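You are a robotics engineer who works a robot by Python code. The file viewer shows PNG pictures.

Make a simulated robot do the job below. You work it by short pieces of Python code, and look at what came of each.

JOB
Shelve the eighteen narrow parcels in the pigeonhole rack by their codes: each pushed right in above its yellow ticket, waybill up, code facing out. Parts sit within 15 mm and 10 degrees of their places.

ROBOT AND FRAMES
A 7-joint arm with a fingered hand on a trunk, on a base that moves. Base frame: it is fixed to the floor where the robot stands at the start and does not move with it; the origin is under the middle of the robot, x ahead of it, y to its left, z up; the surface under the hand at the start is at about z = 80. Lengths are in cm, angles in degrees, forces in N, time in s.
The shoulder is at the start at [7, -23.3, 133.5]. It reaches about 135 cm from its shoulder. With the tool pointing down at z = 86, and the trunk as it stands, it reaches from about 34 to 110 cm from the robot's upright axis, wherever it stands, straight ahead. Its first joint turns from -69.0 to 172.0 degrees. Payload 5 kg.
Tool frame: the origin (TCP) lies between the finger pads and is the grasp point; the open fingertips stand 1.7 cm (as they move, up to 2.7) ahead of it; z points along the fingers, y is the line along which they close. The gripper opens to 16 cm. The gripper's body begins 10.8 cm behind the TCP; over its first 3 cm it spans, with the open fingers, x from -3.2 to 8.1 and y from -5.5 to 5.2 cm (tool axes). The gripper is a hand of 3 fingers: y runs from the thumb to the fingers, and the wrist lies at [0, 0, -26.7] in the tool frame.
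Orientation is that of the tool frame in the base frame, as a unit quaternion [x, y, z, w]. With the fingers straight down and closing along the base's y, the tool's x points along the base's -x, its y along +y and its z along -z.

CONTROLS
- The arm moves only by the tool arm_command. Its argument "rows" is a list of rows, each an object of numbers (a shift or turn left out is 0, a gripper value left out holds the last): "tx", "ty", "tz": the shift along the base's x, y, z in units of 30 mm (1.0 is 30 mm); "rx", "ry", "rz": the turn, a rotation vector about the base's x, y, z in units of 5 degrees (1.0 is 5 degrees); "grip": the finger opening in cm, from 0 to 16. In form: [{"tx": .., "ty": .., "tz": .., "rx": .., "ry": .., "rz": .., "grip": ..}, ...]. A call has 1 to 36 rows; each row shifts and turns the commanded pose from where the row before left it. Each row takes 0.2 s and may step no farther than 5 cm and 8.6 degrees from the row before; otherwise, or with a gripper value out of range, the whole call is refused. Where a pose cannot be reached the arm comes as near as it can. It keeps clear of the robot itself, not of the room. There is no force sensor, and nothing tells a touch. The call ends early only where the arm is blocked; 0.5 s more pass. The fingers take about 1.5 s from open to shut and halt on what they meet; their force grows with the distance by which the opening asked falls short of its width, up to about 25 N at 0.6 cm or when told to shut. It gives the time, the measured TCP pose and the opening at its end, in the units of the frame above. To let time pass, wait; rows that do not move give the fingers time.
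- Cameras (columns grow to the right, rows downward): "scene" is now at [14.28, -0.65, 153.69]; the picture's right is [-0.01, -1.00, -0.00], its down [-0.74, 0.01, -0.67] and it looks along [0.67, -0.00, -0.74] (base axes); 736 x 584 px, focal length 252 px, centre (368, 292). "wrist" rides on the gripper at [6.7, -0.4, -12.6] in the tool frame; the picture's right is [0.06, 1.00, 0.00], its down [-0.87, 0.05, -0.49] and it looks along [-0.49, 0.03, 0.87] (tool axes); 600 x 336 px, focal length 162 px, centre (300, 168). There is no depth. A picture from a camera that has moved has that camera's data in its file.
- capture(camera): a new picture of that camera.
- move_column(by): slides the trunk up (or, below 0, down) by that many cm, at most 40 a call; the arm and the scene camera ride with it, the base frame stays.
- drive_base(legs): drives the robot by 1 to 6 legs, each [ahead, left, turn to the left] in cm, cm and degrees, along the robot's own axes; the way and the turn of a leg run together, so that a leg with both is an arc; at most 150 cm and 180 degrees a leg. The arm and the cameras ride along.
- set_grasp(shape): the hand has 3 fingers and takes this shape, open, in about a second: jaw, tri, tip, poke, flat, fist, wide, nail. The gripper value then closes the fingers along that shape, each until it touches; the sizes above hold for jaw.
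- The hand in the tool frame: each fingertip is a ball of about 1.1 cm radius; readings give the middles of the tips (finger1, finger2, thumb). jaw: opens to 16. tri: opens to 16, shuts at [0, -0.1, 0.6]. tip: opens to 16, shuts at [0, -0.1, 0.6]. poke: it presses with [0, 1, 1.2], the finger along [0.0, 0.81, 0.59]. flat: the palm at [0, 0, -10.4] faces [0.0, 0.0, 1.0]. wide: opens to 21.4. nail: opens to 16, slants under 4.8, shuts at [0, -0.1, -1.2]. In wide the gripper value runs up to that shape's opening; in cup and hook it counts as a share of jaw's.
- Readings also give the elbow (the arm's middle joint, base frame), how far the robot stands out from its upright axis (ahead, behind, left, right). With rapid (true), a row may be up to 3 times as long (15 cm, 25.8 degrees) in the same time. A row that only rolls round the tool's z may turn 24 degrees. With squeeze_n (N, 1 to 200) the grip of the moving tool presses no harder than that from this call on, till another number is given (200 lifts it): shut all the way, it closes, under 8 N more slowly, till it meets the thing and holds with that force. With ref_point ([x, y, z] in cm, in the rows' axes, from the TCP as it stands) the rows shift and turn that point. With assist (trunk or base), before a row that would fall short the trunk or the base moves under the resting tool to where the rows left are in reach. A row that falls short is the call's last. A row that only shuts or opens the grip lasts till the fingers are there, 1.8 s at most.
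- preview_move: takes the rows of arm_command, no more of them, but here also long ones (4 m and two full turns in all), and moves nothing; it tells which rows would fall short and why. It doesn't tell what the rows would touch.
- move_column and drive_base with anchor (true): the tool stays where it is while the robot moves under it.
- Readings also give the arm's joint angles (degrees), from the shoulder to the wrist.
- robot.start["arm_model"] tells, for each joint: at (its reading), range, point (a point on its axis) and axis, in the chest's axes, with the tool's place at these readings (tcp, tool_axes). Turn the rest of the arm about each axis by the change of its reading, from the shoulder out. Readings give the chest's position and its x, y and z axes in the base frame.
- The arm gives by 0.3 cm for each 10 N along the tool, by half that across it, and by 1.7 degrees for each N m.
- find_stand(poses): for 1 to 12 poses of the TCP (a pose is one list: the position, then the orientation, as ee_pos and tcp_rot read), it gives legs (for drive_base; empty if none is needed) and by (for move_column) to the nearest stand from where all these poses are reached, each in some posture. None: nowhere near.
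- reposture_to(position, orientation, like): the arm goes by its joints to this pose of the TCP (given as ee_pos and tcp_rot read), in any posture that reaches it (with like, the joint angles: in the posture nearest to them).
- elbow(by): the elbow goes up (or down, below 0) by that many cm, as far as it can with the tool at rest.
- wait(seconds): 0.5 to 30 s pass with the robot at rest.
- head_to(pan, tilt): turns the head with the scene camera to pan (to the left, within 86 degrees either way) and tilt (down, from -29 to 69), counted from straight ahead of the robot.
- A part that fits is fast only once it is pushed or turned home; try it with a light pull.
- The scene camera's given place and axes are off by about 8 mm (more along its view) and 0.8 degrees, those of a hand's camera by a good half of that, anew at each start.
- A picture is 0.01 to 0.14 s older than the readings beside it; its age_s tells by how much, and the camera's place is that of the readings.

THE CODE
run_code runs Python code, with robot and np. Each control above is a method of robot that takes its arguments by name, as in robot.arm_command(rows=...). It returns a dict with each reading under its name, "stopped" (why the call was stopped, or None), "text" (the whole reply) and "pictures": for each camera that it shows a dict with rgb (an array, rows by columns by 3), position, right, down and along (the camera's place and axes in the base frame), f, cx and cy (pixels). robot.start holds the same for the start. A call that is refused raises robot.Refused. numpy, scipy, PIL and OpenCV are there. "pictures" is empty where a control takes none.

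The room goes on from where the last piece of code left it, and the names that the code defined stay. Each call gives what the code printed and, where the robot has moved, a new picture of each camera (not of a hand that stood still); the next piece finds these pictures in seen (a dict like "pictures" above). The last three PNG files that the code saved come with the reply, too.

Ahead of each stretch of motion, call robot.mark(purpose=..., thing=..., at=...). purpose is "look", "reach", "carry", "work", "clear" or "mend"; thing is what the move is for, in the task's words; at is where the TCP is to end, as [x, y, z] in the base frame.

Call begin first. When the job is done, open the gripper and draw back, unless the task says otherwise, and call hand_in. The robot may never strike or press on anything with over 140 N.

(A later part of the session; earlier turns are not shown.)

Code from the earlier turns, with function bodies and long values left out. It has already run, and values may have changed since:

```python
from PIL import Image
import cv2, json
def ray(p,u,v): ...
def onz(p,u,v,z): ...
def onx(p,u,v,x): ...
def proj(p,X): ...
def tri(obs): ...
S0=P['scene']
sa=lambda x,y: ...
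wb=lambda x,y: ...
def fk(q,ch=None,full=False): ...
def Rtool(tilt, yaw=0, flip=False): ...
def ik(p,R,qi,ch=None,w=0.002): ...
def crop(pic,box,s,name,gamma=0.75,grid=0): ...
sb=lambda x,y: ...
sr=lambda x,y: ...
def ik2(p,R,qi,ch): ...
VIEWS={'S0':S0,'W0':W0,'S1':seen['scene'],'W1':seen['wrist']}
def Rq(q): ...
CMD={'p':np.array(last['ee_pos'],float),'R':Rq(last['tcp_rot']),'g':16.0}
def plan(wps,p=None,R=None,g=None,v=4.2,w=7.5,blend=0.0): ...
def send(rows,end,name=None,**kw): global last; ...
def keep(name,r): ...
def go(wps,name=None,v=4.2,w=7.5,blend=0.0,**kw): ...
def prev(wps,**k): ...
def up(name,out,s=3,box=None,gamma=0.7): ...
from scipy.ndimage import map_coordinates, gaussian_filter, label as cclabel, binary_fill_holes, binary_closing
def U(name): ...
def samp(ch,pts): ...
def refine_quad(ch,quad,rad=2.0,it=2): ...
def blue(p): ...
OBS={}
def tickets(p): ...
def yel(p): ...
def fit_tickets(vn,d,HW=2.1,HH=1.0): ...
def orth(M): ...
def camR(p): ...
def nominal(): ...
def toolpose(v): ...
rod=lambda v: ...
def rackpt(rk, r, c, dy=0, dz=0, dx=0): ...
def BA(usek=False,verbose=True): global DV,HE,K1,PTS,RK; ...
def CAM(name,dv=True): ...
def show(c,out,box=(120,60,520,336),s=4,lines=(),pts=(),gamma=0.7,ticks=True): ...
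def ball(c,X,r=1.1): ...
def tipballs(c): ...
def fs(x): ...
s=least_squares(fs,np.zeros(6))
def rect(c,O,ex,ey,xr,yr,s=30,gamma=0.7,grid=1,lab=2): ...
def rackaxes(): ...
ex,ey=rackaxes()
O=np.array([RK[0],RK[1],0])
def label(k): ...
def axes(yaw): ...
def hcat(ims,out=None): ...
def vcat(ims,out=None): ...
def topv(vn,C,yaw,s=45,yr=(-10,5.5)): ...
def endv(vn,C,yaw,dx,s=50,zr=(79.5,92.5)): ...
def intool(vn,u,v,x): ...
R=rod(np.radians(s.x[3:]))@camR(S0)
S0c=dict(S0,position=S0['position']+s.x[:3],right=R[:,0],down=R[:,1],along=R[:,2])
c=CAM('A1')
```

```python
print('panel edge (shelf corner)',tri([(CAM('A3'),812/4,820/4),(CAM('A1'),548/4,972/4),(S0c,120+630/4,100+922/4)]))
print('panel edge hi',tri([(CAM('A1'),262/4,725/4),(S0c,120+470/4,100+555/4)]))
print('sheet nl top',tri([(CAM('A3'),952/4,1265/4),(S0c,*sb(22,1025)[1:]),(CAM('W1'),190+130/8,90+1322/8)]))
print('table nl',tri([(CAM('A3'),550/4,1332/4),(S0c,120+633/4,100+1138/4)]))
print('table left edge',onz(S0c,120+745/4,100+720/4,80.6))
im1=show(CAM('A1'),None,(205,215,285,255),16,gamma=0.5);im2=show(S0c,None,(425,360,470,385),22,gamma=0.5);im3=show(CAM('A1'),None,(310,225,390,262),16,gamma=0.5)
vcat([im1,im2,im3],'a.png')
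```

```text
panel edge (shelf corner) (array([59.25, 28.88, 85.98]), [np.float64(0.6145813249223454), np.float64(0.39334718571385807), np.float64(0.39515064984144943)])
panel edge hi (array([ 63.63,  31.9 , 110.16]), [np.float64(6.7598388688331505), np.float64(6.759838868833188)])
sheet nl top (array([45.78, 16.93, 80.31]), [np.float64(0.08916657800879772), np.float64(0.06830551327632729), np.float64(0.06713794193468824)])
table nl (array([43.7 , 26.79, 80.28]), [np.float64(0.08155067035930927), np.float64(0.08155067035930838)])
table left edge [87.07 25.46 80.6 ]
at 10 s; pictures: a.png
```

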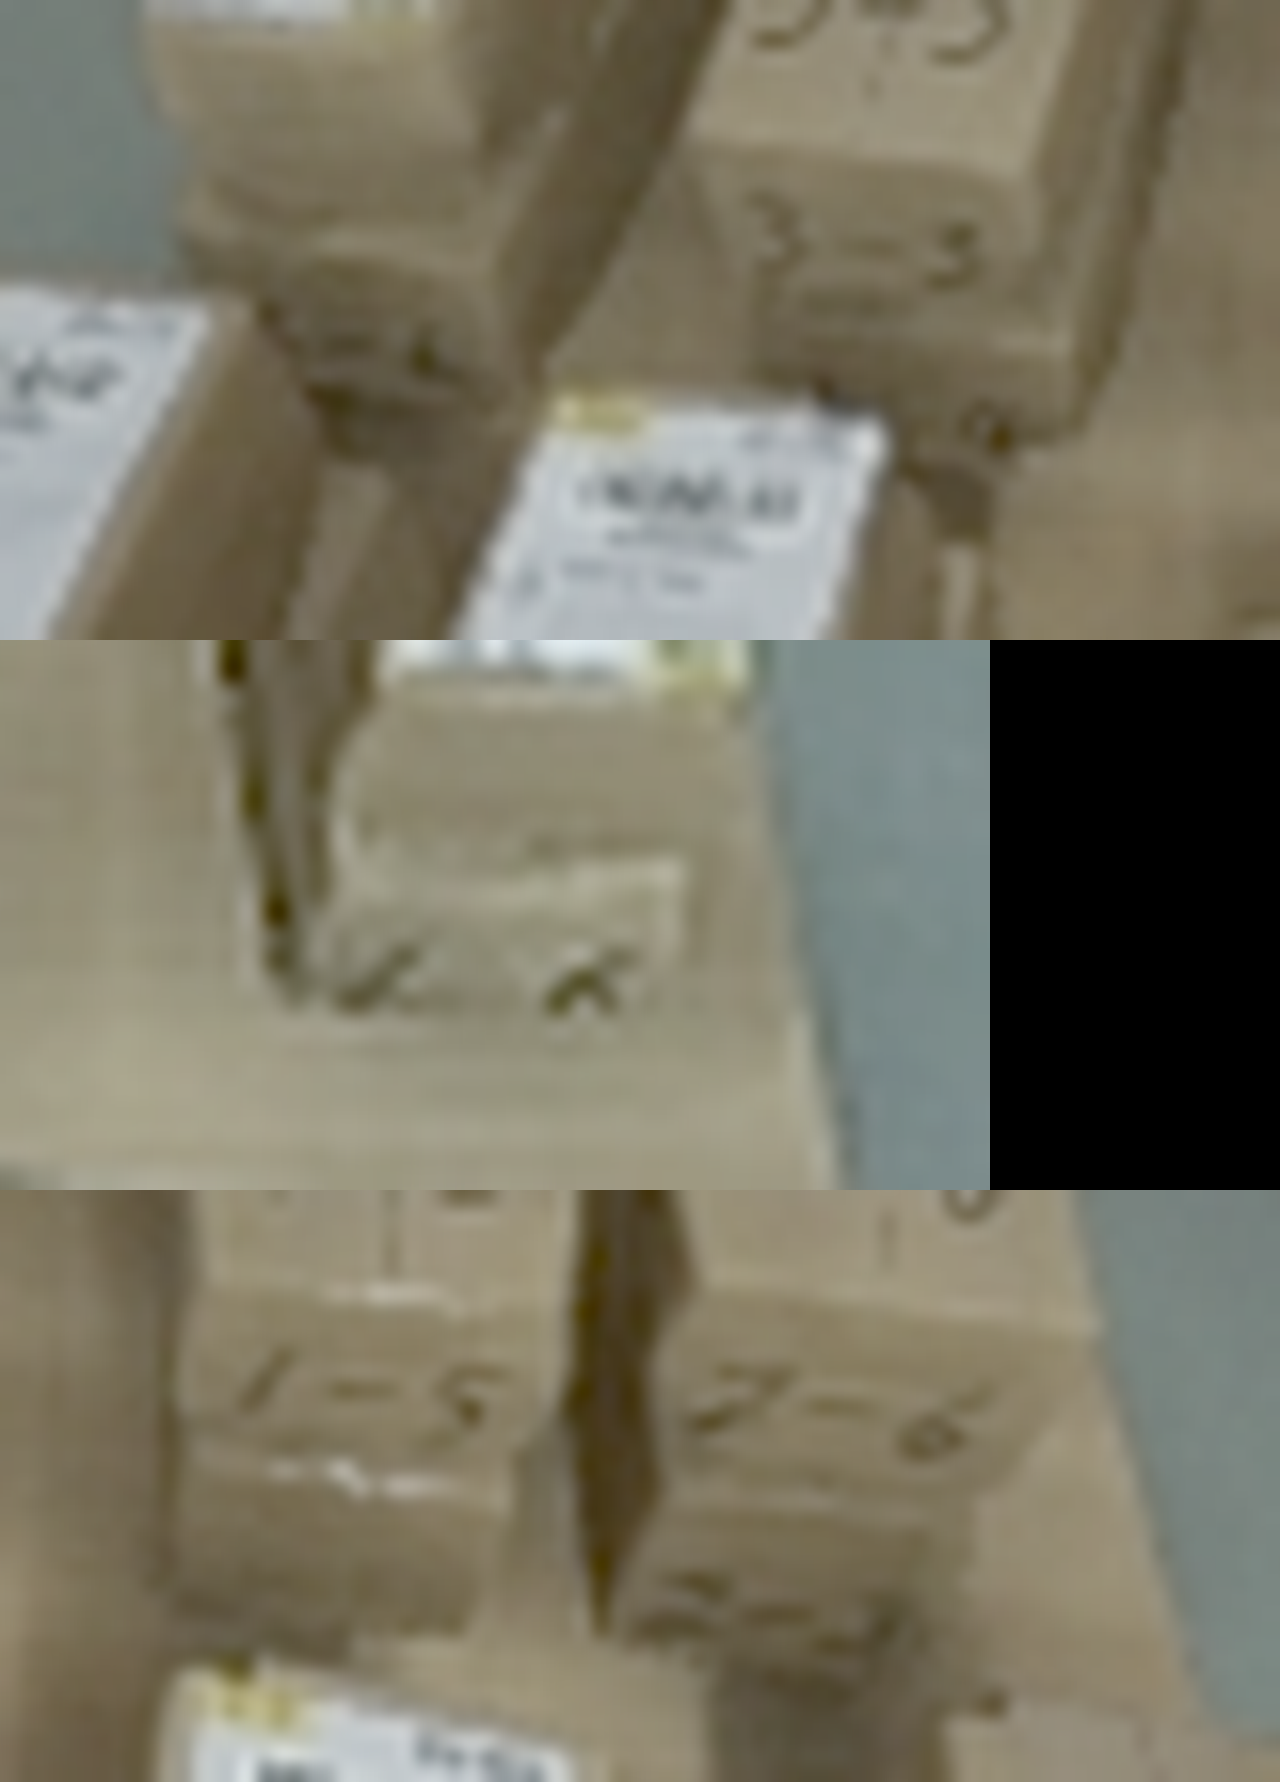

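```python
def vline(obs):
    A=[];b=[]
    for p,u,v in obs:
        o,d=ray(p,u,v);n=np.array([-d[1],d[0]]);n/=np.linalg.norm(n);A.append(n);b.append(n@o[:2])
    x=np.linalg.lstsq(np.array(A),np.array(b),rcond=None)[0];return x,np.array(A)@x-b
print(vline([(S0c,120+203/4,100),(S0c,120+466/4,100+553/4),(S0c,120+670/4,100+990/4),(CAM('A1'),0,512/4),(CAM('A1'),634/4,1037/4),(CAM('A3'),812/4,820/4),(CAM('A3'),841/4,950/4)]))
print('back edge',vline([(S0c,120+655/4,100),(S0c,120+735/4,100+420/4),(CAM('A1'),858/4,100/4),(CAM('A1'),893/4,370/4),(CAM('A3'),1075/4,160/4),(CAM('A3'),1078/4,350/4)]))
def sidev(vn,C,yaw,dy,s=50,zr=(79,92.5)):
    a,b=axes(yaw);o=C+b*dy;o=np.array([o[0],o[1],0]);return rect(CAM(vn),o,a,[0,0,1],(-9,9),zr,s,gamma=0.5,lab=1)
hcat([sidev('A3',*label('2-4'),2.5,s=44),sidev('A1',*label('3-2'),-2.65,s=44)],'a.png')
hcat([endv(v,*label('2-4'),-4.0,zr=(79,88)) for v in ['A2','A3']]+[endv(v,*label('3-5'),-8.0,zr=(79,88)) for v in ['A1','A2']],'b.png')
```

```text
(array([59.1 , 28.26]), array([-0.01, -0.02, -0.33, -0.08,  0.04,  0.15,  0.25]))
back edge (array([118.43,  27.92]), array([-0.01, -0.72,  1.64, -1.23,  0.32,  0.  ]))
at 10 s; pictures: a.png, b.png
```

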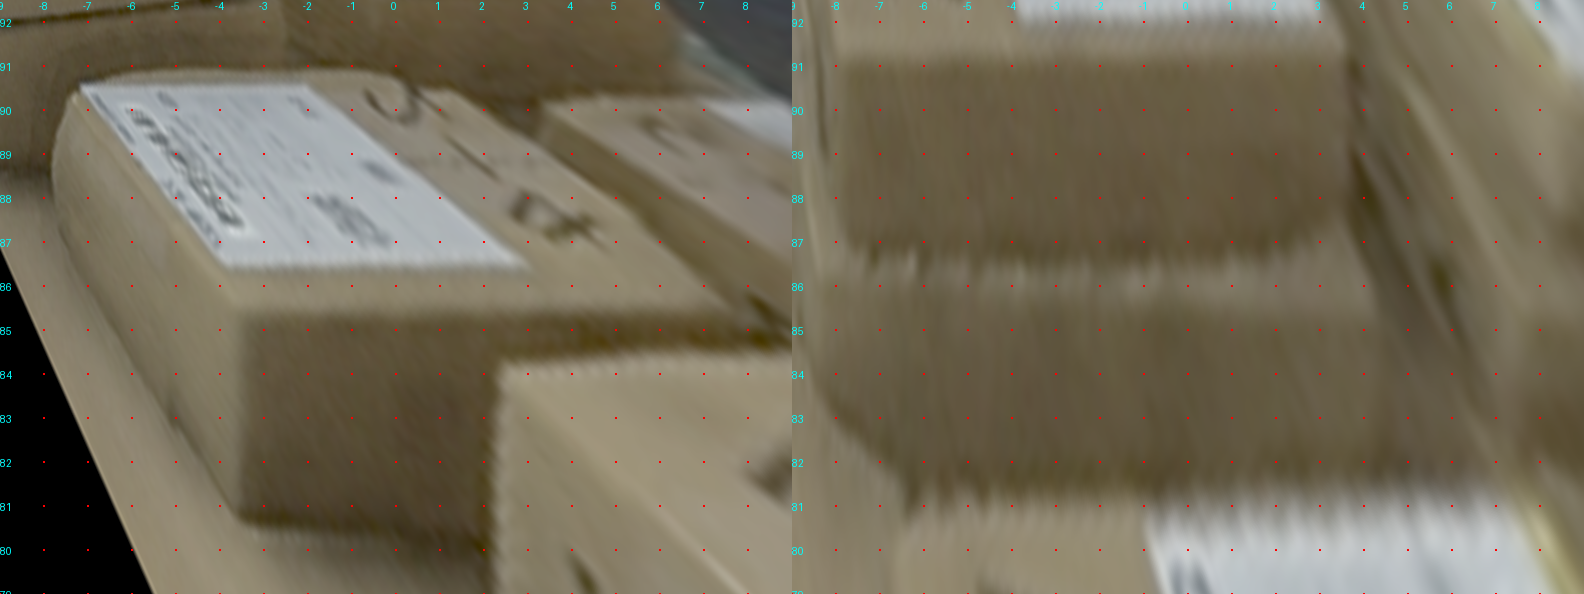

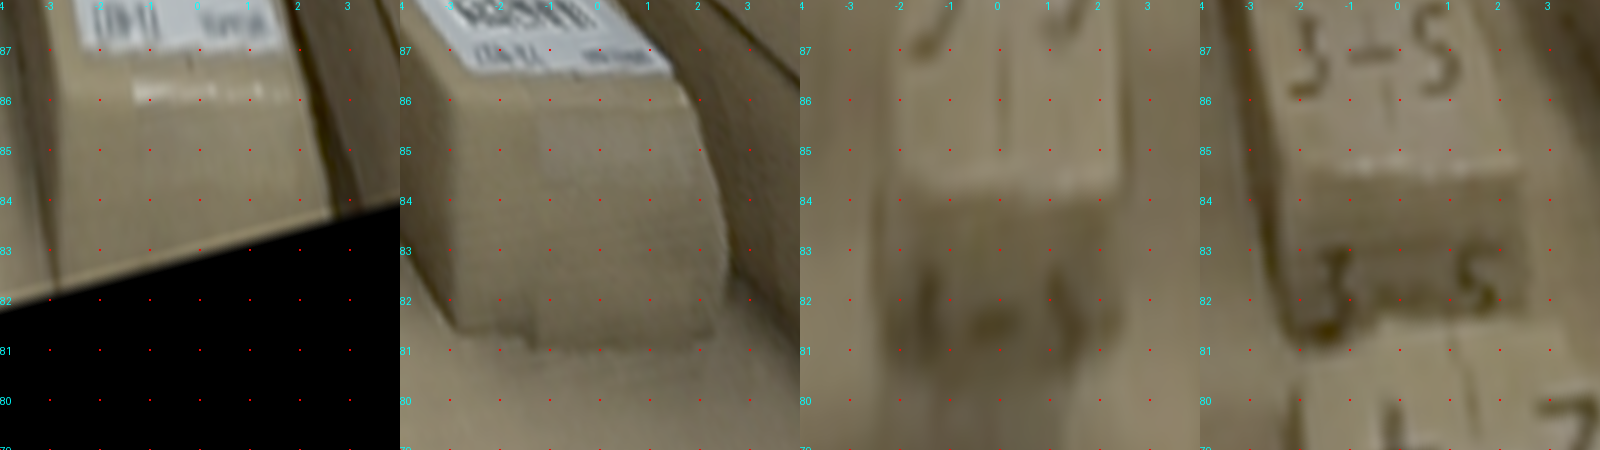

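```python
CMD['p']=CMD['p']+[-0.12,0.1,0.13];CMD['R']=rod(np.radians([0.2,-0.2,-0.05]))@CMD['R']
C,yaw=label('3-2');a,b=axes(yaw)
G=C+a*(-8.05+1.75)-b*0.17;G[2]=91.24-1.7
Rg=Rtool(40,yaw);print(G)
robot.mark(purpose="reach",thing="parcel 3-2",at=G.tolist())
r=go([(G+[-1.0,0,4.0]+b*0.2,Rg,6.5),(G+b*0.1,Rg,6.4,1.6)],'B0',v=2.5)
c=CAM('B0');show(c,'a.png',(180,90,420,290),6,tipballs(c),gamma=0.55)
```

```text
[49.97 11.49 89.54]
B0 t 11.2 rows 6 ee [49.84, 11.55, 89.57] err [-0.13 -0.04  0.03] [-0.21 -0.02  0.08] open 6.44 q [95.5, -12.2, -133.8, 112.2, -73.1, -42.7, 134.1]
at 11 s; pictures: scene, wrist, a.png
```

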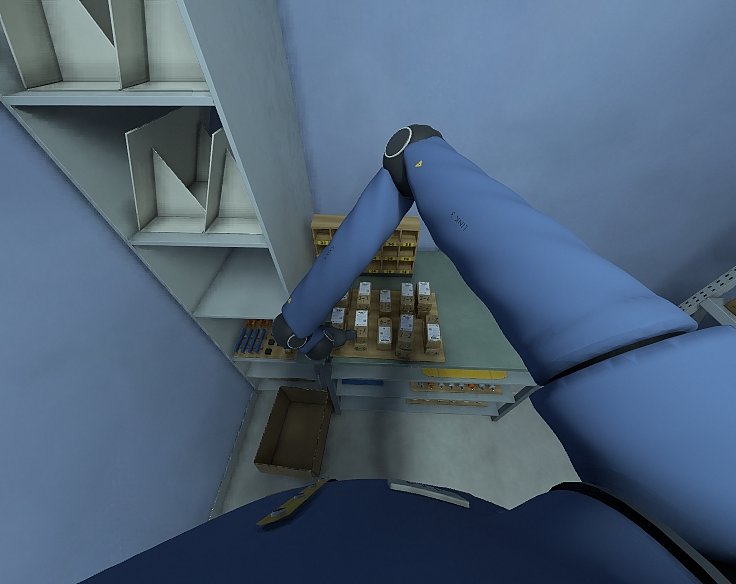

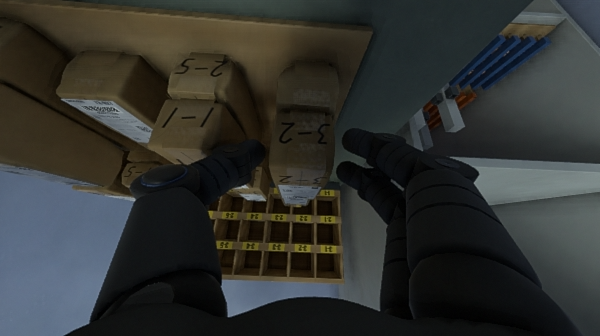

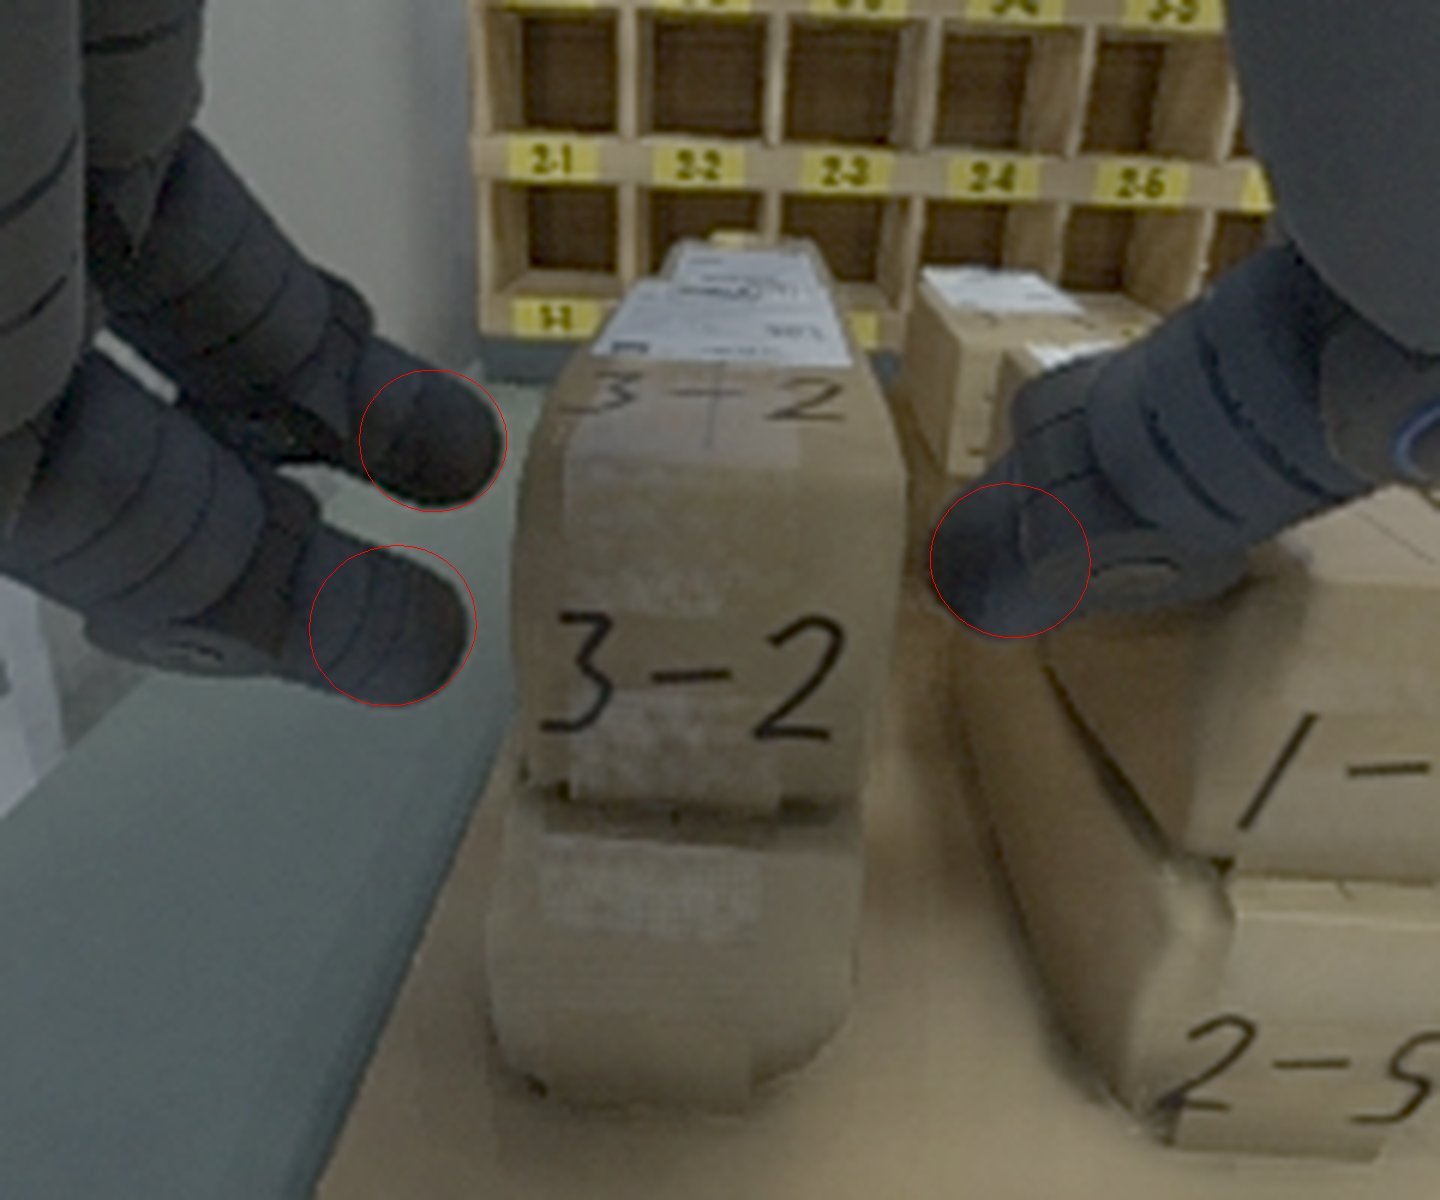

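```python
def grip(g,name=None,**kw):
    return send([dict(grip=float(g))],(CMD['p'],CMD['R'],g),name,**kw)
r=grip(3.8,'B1',squeeze_n=18);print(r['fingertips'])
def cellpt(r,c,X,Y,Z):
    # X from the ticket plane into the rack, Y left of the cell's middle, Z above its floor
    return rackpt(RK,r,c,dy=Y,dz=1.2+Z,dx=X)
robot.mark(purpose="carry",thing="parcel 3-2",at=cellpt(3,2,-3,0,3.5).tolist())
Rr=Rtool(40,RK[3])
r=go([(CMD['p']+[0.5,0,5],None,None,2.5),(cellpt(3,2,-24,-0.2,3.0),Rr,None),(cellpt(3,2,-14,-0.2,3.8),Rr,None)],'B2',blend=1);print(r['fingertips'])
show(CAM('B1'),'a.png',(180,90,420,290),5,gamma=0.55);show(CAM('B2'),'b.png',(130,70,470,336),4,gamma=0.6)
```

```text
B1 t 12.3 rows 1 ee [49.83, 11.55, 89.44] err [-0.14 -0.04 -0.1 ] [-0.21 -0.02  0.08] open 4.76 q [95.5, -12.1, -133.8, 112.3, -73.0, -42.8, 134.0] 
[[1.46, 3.48, 0.62], [-1.54, 3.39, 0.51], [0.03, -3.4, 0.36]]
B2 t 15.1 rows 11 ee [74.09, 12.41, 104.86] err [-0.18 -0.07 -0.09] [-0.18  0.02 -0.16] open 4.76 q [106.9, -0.3, -126.8, 95.9, -57.6, -26.6, 98.3] 
[[1.47, 3.41, 0.57], [-1.54, 3.39, 0.51], [0.03, -3.4, 0.36]]
at 15 s; pictures: scene, wrist, a.png, b.png
```

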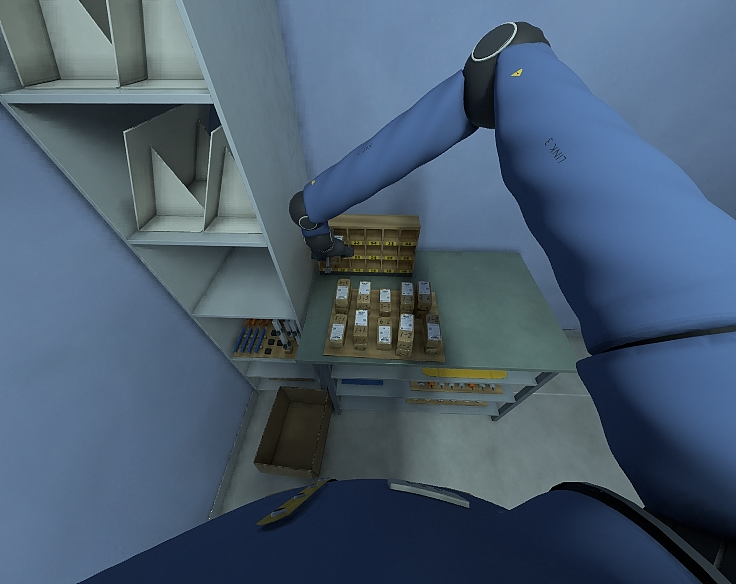

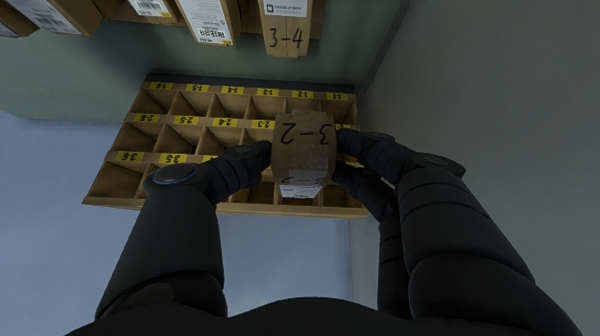

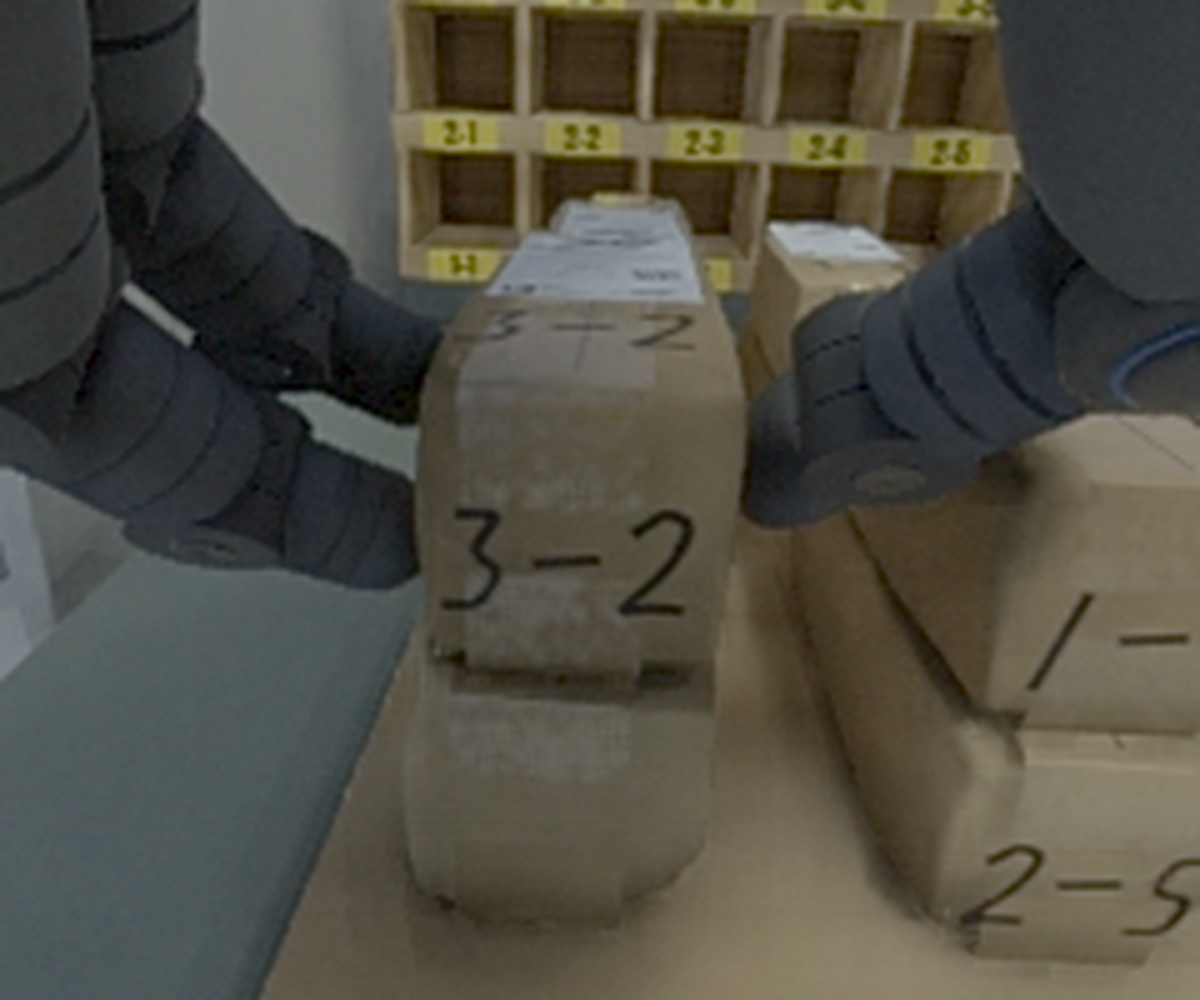

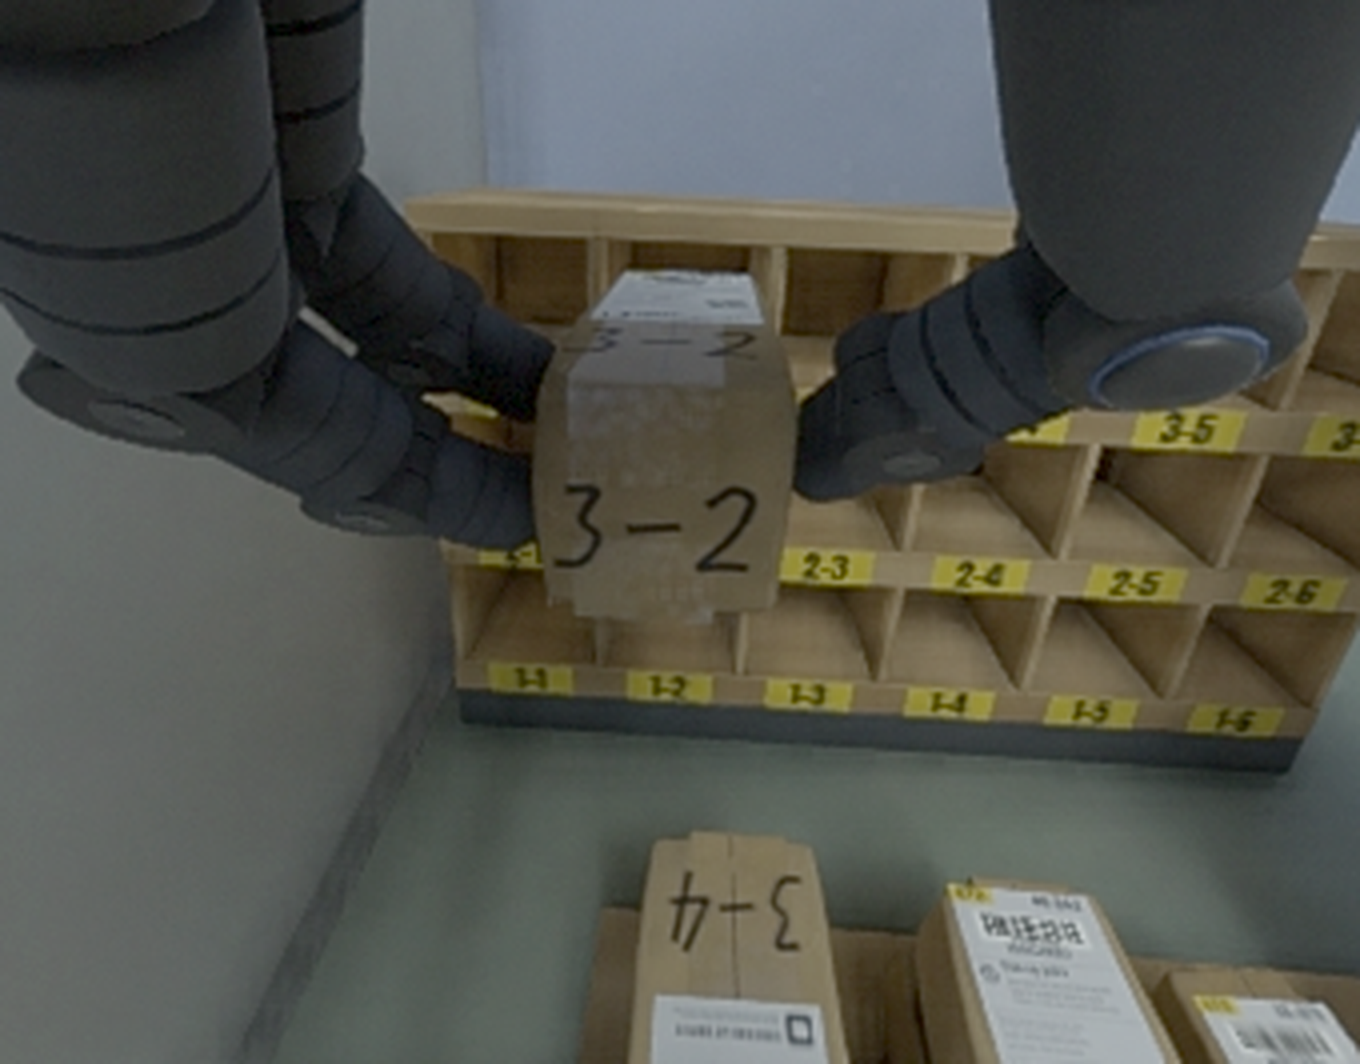

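```python
def tquad(r,c): return np.array([rackpt(RK,r,c,dy=a,dz=b) for a,b in [(2.2,-1.0),(-2.2,-1.0),(-2.2,1.0),(2.2,1.0)]])
def find_tickets(vn,c=None,rad=2.5):
    c=CAM(vn) if c is None else c;Y=yel(c);a=c['rgb'].astype(float);m=((a[...,1]>1.7*a[...,2]+8)&(a[...,1]>0.82*a[...,0])).astype(float);out={}
    for r in (1,2,3):
        for k in range(1,7):
            Q=tquad(r,k)
            if ((Q-c['position'])@c['along']).min()<3: continue
            q=proj(c,Q)
            if q.min()<4 or q[:,0].max()>596 or q[:,1].max()>332: continue
            if np.linalg.norm(q[0]-q[3])<4: continue
            q2=refine_quad(Y,q,rad,1);q2=refine_quad(Y,q2,1.2,1)
            if not np.isfinite(q2).all(): continue
            d=q2-q
            if np.abs(d-d.mean(0)).max()>1.3 or np.abs(d.mean(0)).max()>rad+1: continue
            H=cv2.getPerspectiveTransform(np.float32([[-1,-1],[1,-1],[1,1],[-1,1]]),np.float32(q2))
            t=cv2.perspectiveTransform(np.array([[[x,y] for x in (-.8,.8) for y in (-.5,0,.5)]+[[0,0]]],float),H)[0]
            if samp(m,t[:6]).min()<0.5: continue
            out[(r,k)]=t[6]
    return out
def add_tickets(vn):
    c=CAM(vn);d=find_tickets(vn)
    for (r,k),uv in d.items(): OBS[(vn,'T%d%d'%(r,k))]=uv
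    print(vn,{k:tuple((uv-proj(c,rackpt(RK,*k))).round(1).tolist()) for k,uv in d.items()})
add_tickets('B0');add_tickets('B2')
for n,uv in {'3-2c0':(590,356),'3-2c1':(853,367),'3-2c2':(826,285),'3-2c3':(641,278)}.items(): OBS[('B0',n)]=np.array(uv)/6+[180,90]
for n,uv in {'3-4c3':(653,994),'3-4c2':(822,1005),'3-3c3':(945,883),'3-3c2':(1089,895),'3-5c3':(1194,995),'3-5c2':(1324,1006)}.items(): OBS[('B2',n)]=np.array(uv)/4+[130,70]
BA()
def boxlines(Cn,Rm,L,W,H):
    # Cn: middle of the coded end's top edge; Rm columns: along, left, up
    P=lambda x,y,z:Cn+Rm@[x,y,z]
    e=[P(0,W/2,0),P(0,-W/2,0),P(0,-W/2,-H),P(0,W/2,-H),P(0,W/2,0)];f=[p+Rm[:,0]*L for p in e]
    return [e,f]+[[e[i],f[i]] for i in range(4)]
def celllines(r,c):
    return [([cellpt(r,c,0.3,y,z) for y,z in [(3.33,0),(-3.33,0),(-3.33,6),(3.33,6),(3.33,0)]],'lime')]
c=CAM('B2');show(c,'a.png',(200,100,400,270),8,sum([celllines(r,k) for r in (1,2,3) for k in range(1,7)],[]),gamma=0.6)
c0=CAM('B0');C,yaw=label('3-2');print(C,yaw,c0['tp'])
hcat([endv(v,C,yaw,-8.1,s=70,zr=(83,94)) for v in ['A3','B0']],'b.png')
```

```text
B0 {(2, 1): (0.4, 0.2), (3, 1): (0.6, 0.7), (3, 2): (0.1, 0.6)}
B2 {(1, 2): (2.5, 1.8), (2, 4): (1.2, 2.0)}
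HE [-0.68 -0.04  0.28 -0.09 -0.24  0.6 ] [0.08 0.07 0.12 0.18 0.15 0.13]
RK [87.73  0.99 91.83 -2.5   7.3   7.96] [0.16 0.12 0.16 0.23 0.02 0.04] k1 -4.4970814838226034e-08 rms px 0.3167511949019738 cost 101.1849440164412
A1 [-0.03 -0.02 -0.02  0.01 -0.01 -0.04]
A2 [-0.02 -0.07  0.06 -0.02  0.01  0.02]
A3 [ 0.01  0.03 -0.04  0.01  0.04 -0.01]
B0 [-0.03  0.05 -0.01  0.02 -0.08 -0.03]
B2 [ 0.06  0.05  0.19  0.02 -0.05  0.1 ]
W0 [-0.08 -0.1  -0.08  0.01  0.05  0.02]
W1 [ 0.02 -0.04 -0.13 -0.08  0.06 -0.04]
[56.24 11.22 91.23] -3.4052259196942587 [49.81 11.59 89.56]
at 15 s; pictures: a.png, b.png
```

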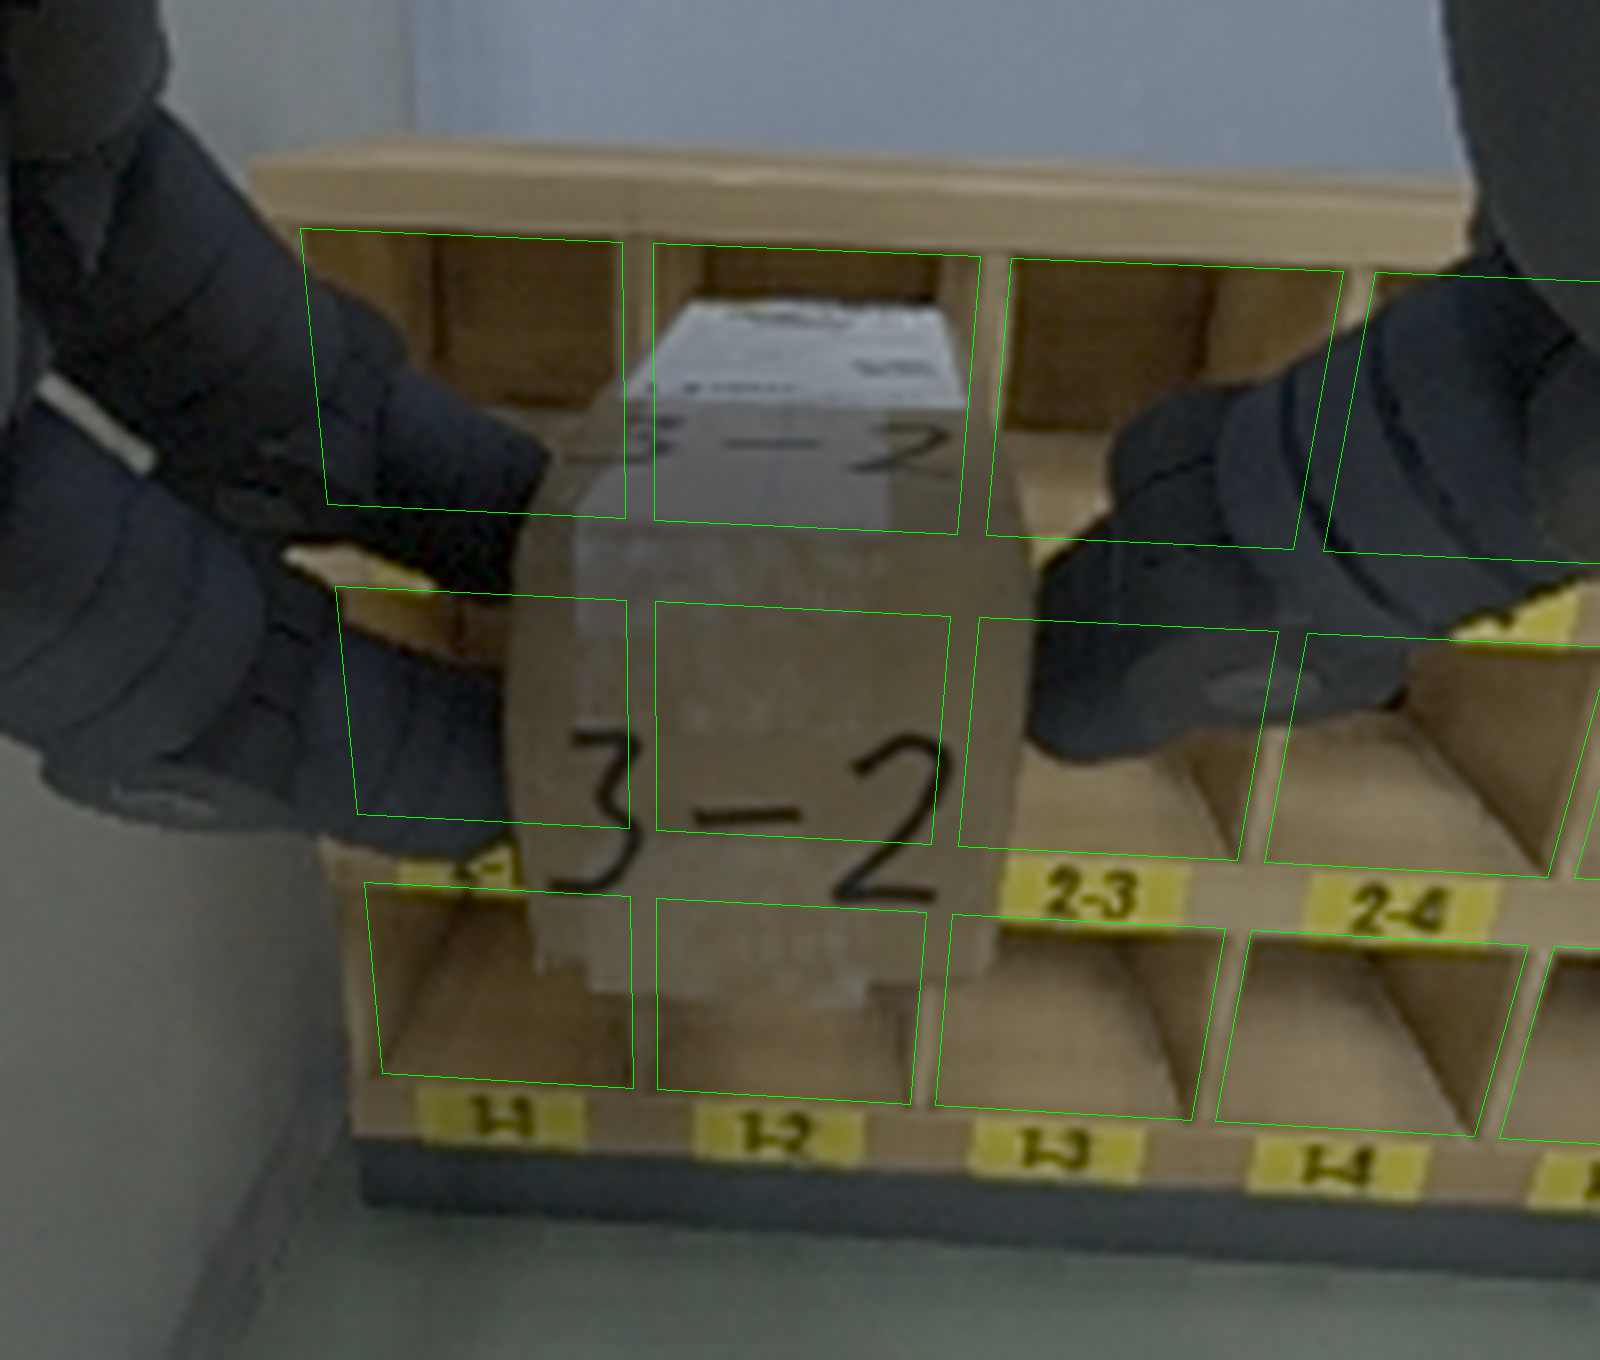

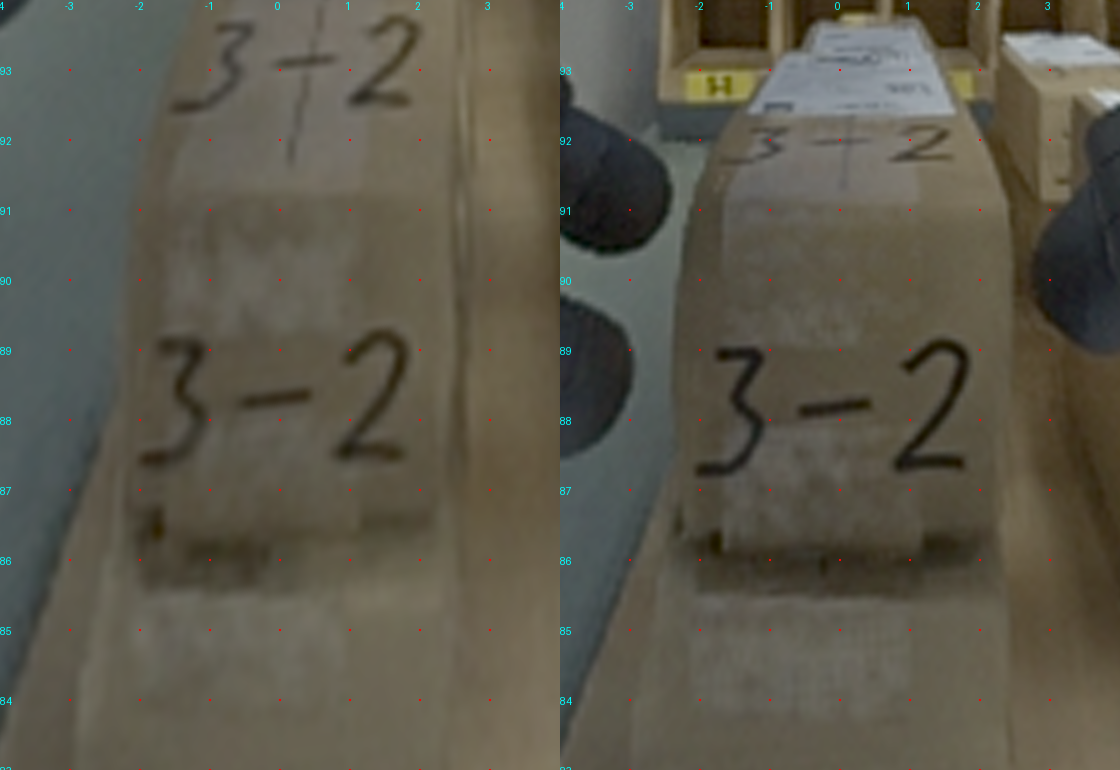

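```python
def find_tickets(vn,c=None,rad=4.0):
    c=CAM(vn) if c is None else c;Y=gaussian_filter(yel(c),0.5);out={};a=c['rgb'].astype(float);Lm=a.sum(2)/3
    for r in (1,2,3):
        for k in range(1,7):
            Q=tquad(r,k)
            if ((Q-c['position'])@c['along']).min()<3: continue
            q=proj(c,Q)
            if q.min()<6 or q[:,0].max()>594 or q[:,1].max()>330 or np.linalg.norm(q[0]-q[3])<3.5: continue
            P=lambda L:proj(c,np.array([rackpt(RK,r,k,dy=y,dz=z) for y,z in L]))
            zs=(-.5,0,.5);ys=(-1.9,-1.6,1.6,1.9)
            E=[(P([(1.95,z) for z in zs]),P([(2.55,z) for z in zs])),(P([(-1.95,z) for z in zs]),P([(-2.55,z) for z in zs])),(P([(y,0.7) for y in ys]),P([(y,1.3) for y in ys])),(P([(y,-0.7) for y in ys]),P([(y,-1.3) for y in ys]))]
            g=np.arange(-rad,rad+.01,0.1);D=np.stack(np.meshgrid(g,g),-1)
            Sc=np.array([(samp(Y,i+D[:,:,None,:])-samp(Y,o+D[:,:,None,:])).mean(-1) for i,o in E]);T=Sc.sum(0)
            j=np.unravel_index(T.argmax(),T.shape);w=np.clip(T-0.85*T.max(),0,None);d=(D*w[...,None]).sum((0,1))/(w.sum()+1e-9)
            ins=samp(Y,np.vstack([e[0] for e in E])+d);lum=samp(Lm,np.vstack([E[0][1],E[1][1]])+d)
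            if Sc[:,j[0],j[1]].min()>12 and ins.min()>52 and np.abs(d).max()<rad-0.6 and lum.min()>0.6*np.median(samp(Lm,E[0][0]+d)): out[(r,k)]=proj(c,rackpt(RK,r,k))+d
    return out
for vn in ['A1','A2','A3','B0','B2']: add_tickets(vn)
BA()
ex,ey=rackaxes();O=np.array([RK[0],RK[1],0]);rect(CAM('B2'),O,-ey,[0,0,1],(-24,24),(79,110),32).save('a.png')
```

```text
A1 {(3, 2): (-0.3, 0.5), (3, 5): (0.1, 0.4)}
A2 {}
A3 {}
B0 {(2, 2): (-0.1, 0.3), (2, 5): (-0.0, 0.7)}
B2 {(1, 1): (-0.6, 0.1), (1, 2): (-0.6, 0.0), (1, 3): (-0.6, 0.0), (1, 6): (-0.7, -0.1), (2, 4): (-0.4, 0.5), (2, 5): (-0.3, 0.3), (2, 6): (-0.2, 0.1), (3, 5): (-0.1, 0.2), (3, 6): (-0.0, -0.3)}
HE [-0.69 -0.05  0.26 -0.05 -0.2   0.51] [0.08 0.06 0.12 0.15 0.14 0.12]
RK [87.7   1.05 91.8  -2.41  7.31  7.97] [0.15 0.11 0.14 0.2  0.02 0.03] k1 -4.6121914504240944e-08 rms px 0.3093581132948543 cost 101.02418621072361
A1 [-0.03 -0.02 -0.01  0.05 -0.01 -0.05]
A2 [-0.03 -0.07  0.07  0.01  0.03  0.03]
A3 [-0.01  0.03 -0.02  0.03  0.07  0.01]
B0 [-0.04  0.05 -0.   -0.04 -0.13 -0.01]
B2 [ 0.09  0.05  0.11 -0.02 -0.04  0.05]
W0 [-0.07 -0.07 -0.09  0.01  0.06 -0.  ]
W1 [ 0.03 -0.04 -0.14 -0.07  0.05 -0.05]
at 15 s; pictures: a.png
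```

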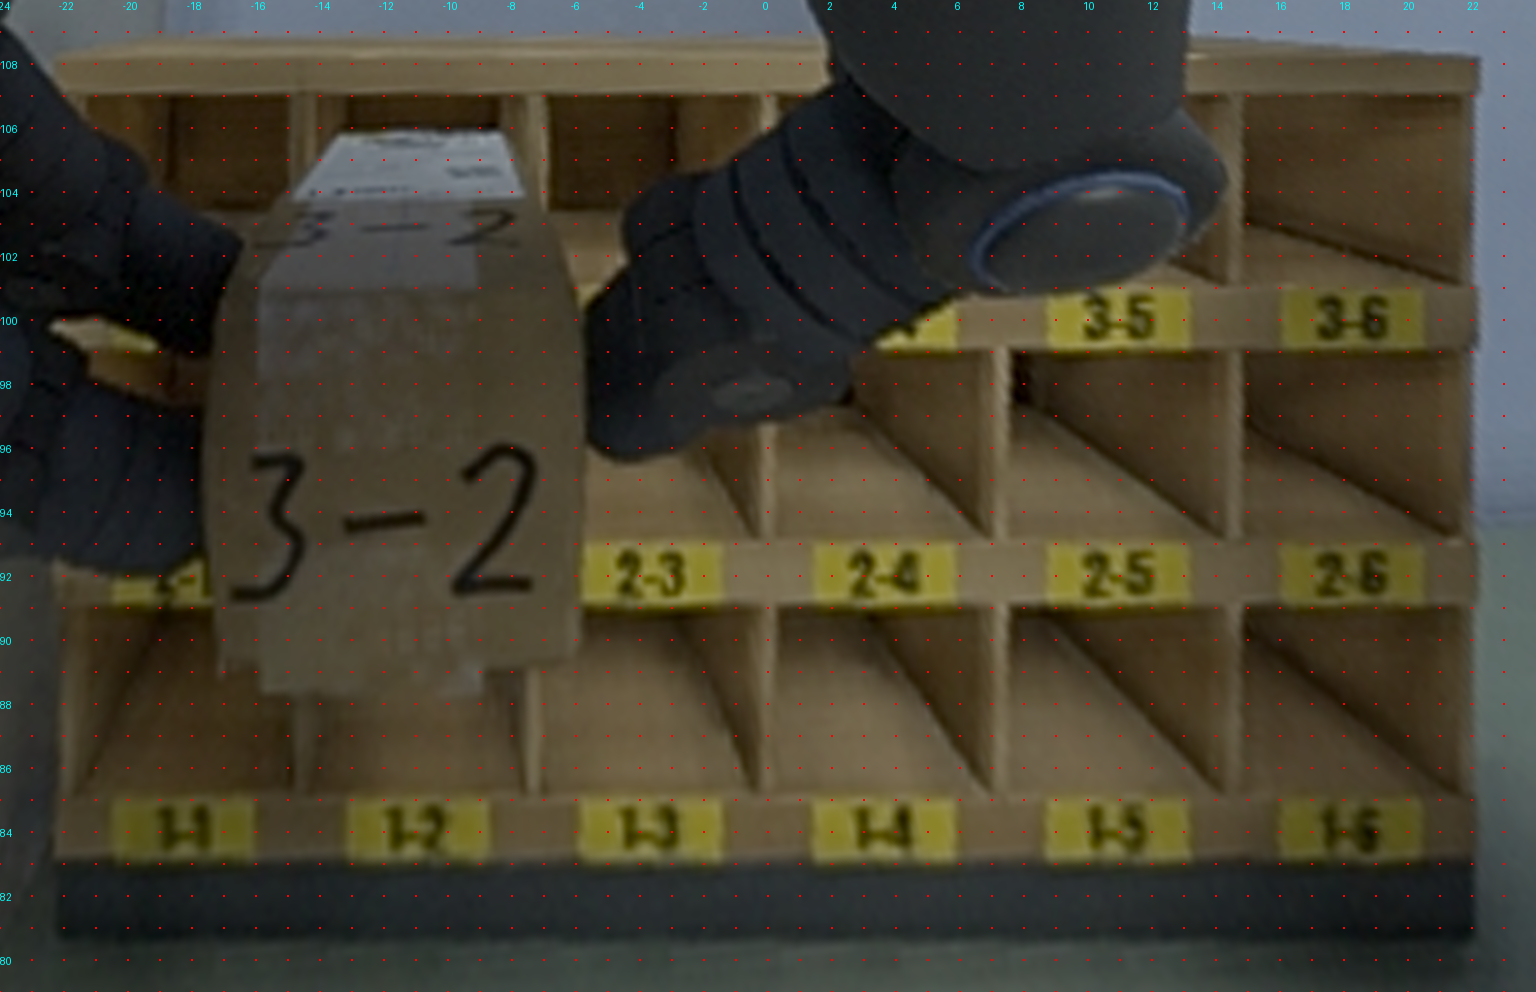

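```python
def yel(p):
    a=p['rgb'].astype(float);return a[...,1]-a[...,2]
def find_tickets(vn,c=None,rad=4.0):
    c=CAM(vn) if c is None else c;Y=gaussian_filter(yel(c),0.4);out={};a=c['rgb'].astype(float)
    N=(a[...,1]-a[...,2])/(a[...,1]+a[...,2]+5);GR=a[...,1]/(a[...,0]+1)
    for r in (1,2,3):
        for k in range(1,7):
            Q=tquad(r,k)
            if ((Q-c['position'])@c['along']).min()<3: continue
            q=proj(c,Q)
            if q.min()<6 or q[:,0].max()>594 or q[:,1].max()>330 or np.linalg.norm(q[0]-q[3])<3.5: continue
            P=lambda L:proj(c,np.array([rackpt(RK,r,k,dy=y,dz=z) for y,z in L]))
            zs=(-.4,0,.4);ys=(-1.8,-1.5,1.5,1.8)
            E=[(P([(1.9,z) for z in zs]),P([(2.55,z) for z in zs])),(P([(-1.9,z) for z in zs]),P([(-2.55,z) for z in zs])),(P([(y,0.68) for y in ys]),P([(y,1.3) for y in ys])),(P([(y,-0.68) for y in ys]),P([(y,-1.3) for y in ys]))]
            g=np.arange(-rad,rad+.01,0.1);D=np.stack(np.meshgrid(g,g),-1)
            Sc=np.array([(samp(Y,i+D[:,:,None,:])-samp(Y,o+D[:,:,None,:])).mean(-1) for i,o in E]);T=Sc.sum(0)
            j=np.unravel_index(T.argmax(),T.shape);w=np.clip(T-0.85*T.max(),0,None);d=(D*w[...,None]).sum((0,1))/(w.sum()+1e-9)
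            ins=np.vstack([E[0][0],E[1][0]])+d;outs=np.vstack([E[0][1],E[1][1]])+d;yi=samp(Y,ins);yo=samp(Y,outs)
            if Sc[:,j[0],j[1]].min()>3 and samp(GR,ins).min()>0.86 and samp(N,ins).min()>0.22 and np.abs(d).max()<rad-0.6 and yi.min()>0.6*yi.max() and yo.min()>0.2*yi.mean(): out[(r,k)]=proj(c,rackpt(RK,r,k))+d
    return out
for vn in ['A1','A2','A3','B0','B2']:
    for k in [k for k in OBS if k[0]==vn and k[1][0]=='T']: del OBS[k]
    add_tickets(vn)
BA()
ex,ey=rackaxes();O=np.array([RK[0],RK[1],0]);rect(CAM('B2'),O,-ey,[0,0,1],(-24,24),(79,110),32).save('a.png')
```

```text
A1 {(1, 2): (-0.1, -0.5), (1, 3): (-0.1, -0.4), (1, 4): (-0.0, -0.5), (1, 5): (0.1, -0.4), (1, 6): (0.0, -0.4), (2, 3): (-0.1, -0.5), (2, 4): (-0.0, -0.5), (2, 5): (-0.1, -0.4), (2, 6): (0.1, -0.4), (3, 2): (-0.0, -0.5), (3, 3): (-0.0, -0.6), (3, 4): (-0.0, -0.6), (3, 5): (0.1, -0.4), (3, 6): (0.1, -0.5)}
A2 {(1, 2): (-0.1, -1.2), (1, 3): (0.0, -0.4), (1, 4): (0.0, -0.4), (1, 5): (0.2, -0.3), (2, 2): (-0.0, -0.5), (2, 3): (0.2, -0.5), (2, 4): (0.1, -0.3), (2, 5): (0.1, -0.5), (3, 1): (-0.1, -0.8), (3, 2): (0.0, -0.7), (3, 3): (0.1, -0.6), (3, 4): (0.1, -0.7), (3, 5): (0.1, -0.6), (3, 6): (0.2, -0.7)}
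A3 {(1, 1): (-0.0, -0.4), (1, 3): (0.3, -0.4), (2, 1): (0.0, -0.4), (2, 2): (-0.1, -0.5), (2, 3): (0.0, -0.5), (2, 4): (0.0, -0.4), (2, 5): (0.1, -0.7), (3, 1): (0.1, -0.7), (3, 2): (0.0, -0.6), (3, 3): (0.1, -0.5), (3, 4): (0.0, -0.6), (3, 5): (0.1, -0.8)}
B0 {(2, 1): (-0.1, -1.3), (2, 2): (-0.1, -1.2), (2, 3): (0.1, -1.2), (2, 4): (0.2, -1.2), (2, 5): (0.4, -1.1), (3, 1): (-0.2, -1.8), (3, 2): (-0.1, -1.8), (3, 3): (0.1, -1.8), (3, 4): (0.3, -1.7)}
B2 {(1, 1): (-0.0, -0.9), (1, 2): (0.2, -0.9), (1, 3): (0.2, -0.9), (1, 4): (0.1, -0.8), (1, 5): (0.1, -0.9), (1, 6): (0.1, -0.9), (2, 3): (0.2, -1.1), (2, 4): (0.2, -1.1), (2, 5): (0.3, -1.1), (2, 6): (0.4, -1.1), (3, 5): (0.4, -1.0), (3, 6): (0.6, -1.4)}
HE [-0.69 -0.05  0.23  0.02 -0.23  0.44] [0.07 0.06 0.12 0.14 0.13 0.11]
RK [87.55  1.04 92.03 -2.35  7.29  7.97] [0.14 0.11 0.13 0.19 0.02 0.03] k1 1.2781205366087318e-08 rms px 0.28681976267118653 cost 85.78629822468541
A1 [-0.02  0.01 -0.01  0.03 -0.01 -0.03]
A2 [-0.04 -0.05  0.07 -0.01 -0.    0.01]
A3 [-0.03  0.02 -0.03  0.05 -0.02  0.01]
B0 [ 0.03  0.02 -0.01 -0.    0.05 -0.05]
B2 [0.05 0.03 0.06 0.   0.   0.03]
W0 [-0.08 -0.01 -0.05 -0.02 -0.01  0.05]
W1 [ 0.02 -0.04 -0.09 -0.04 -0.01 -0.01]
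at 15 s; pictures: a.png
```

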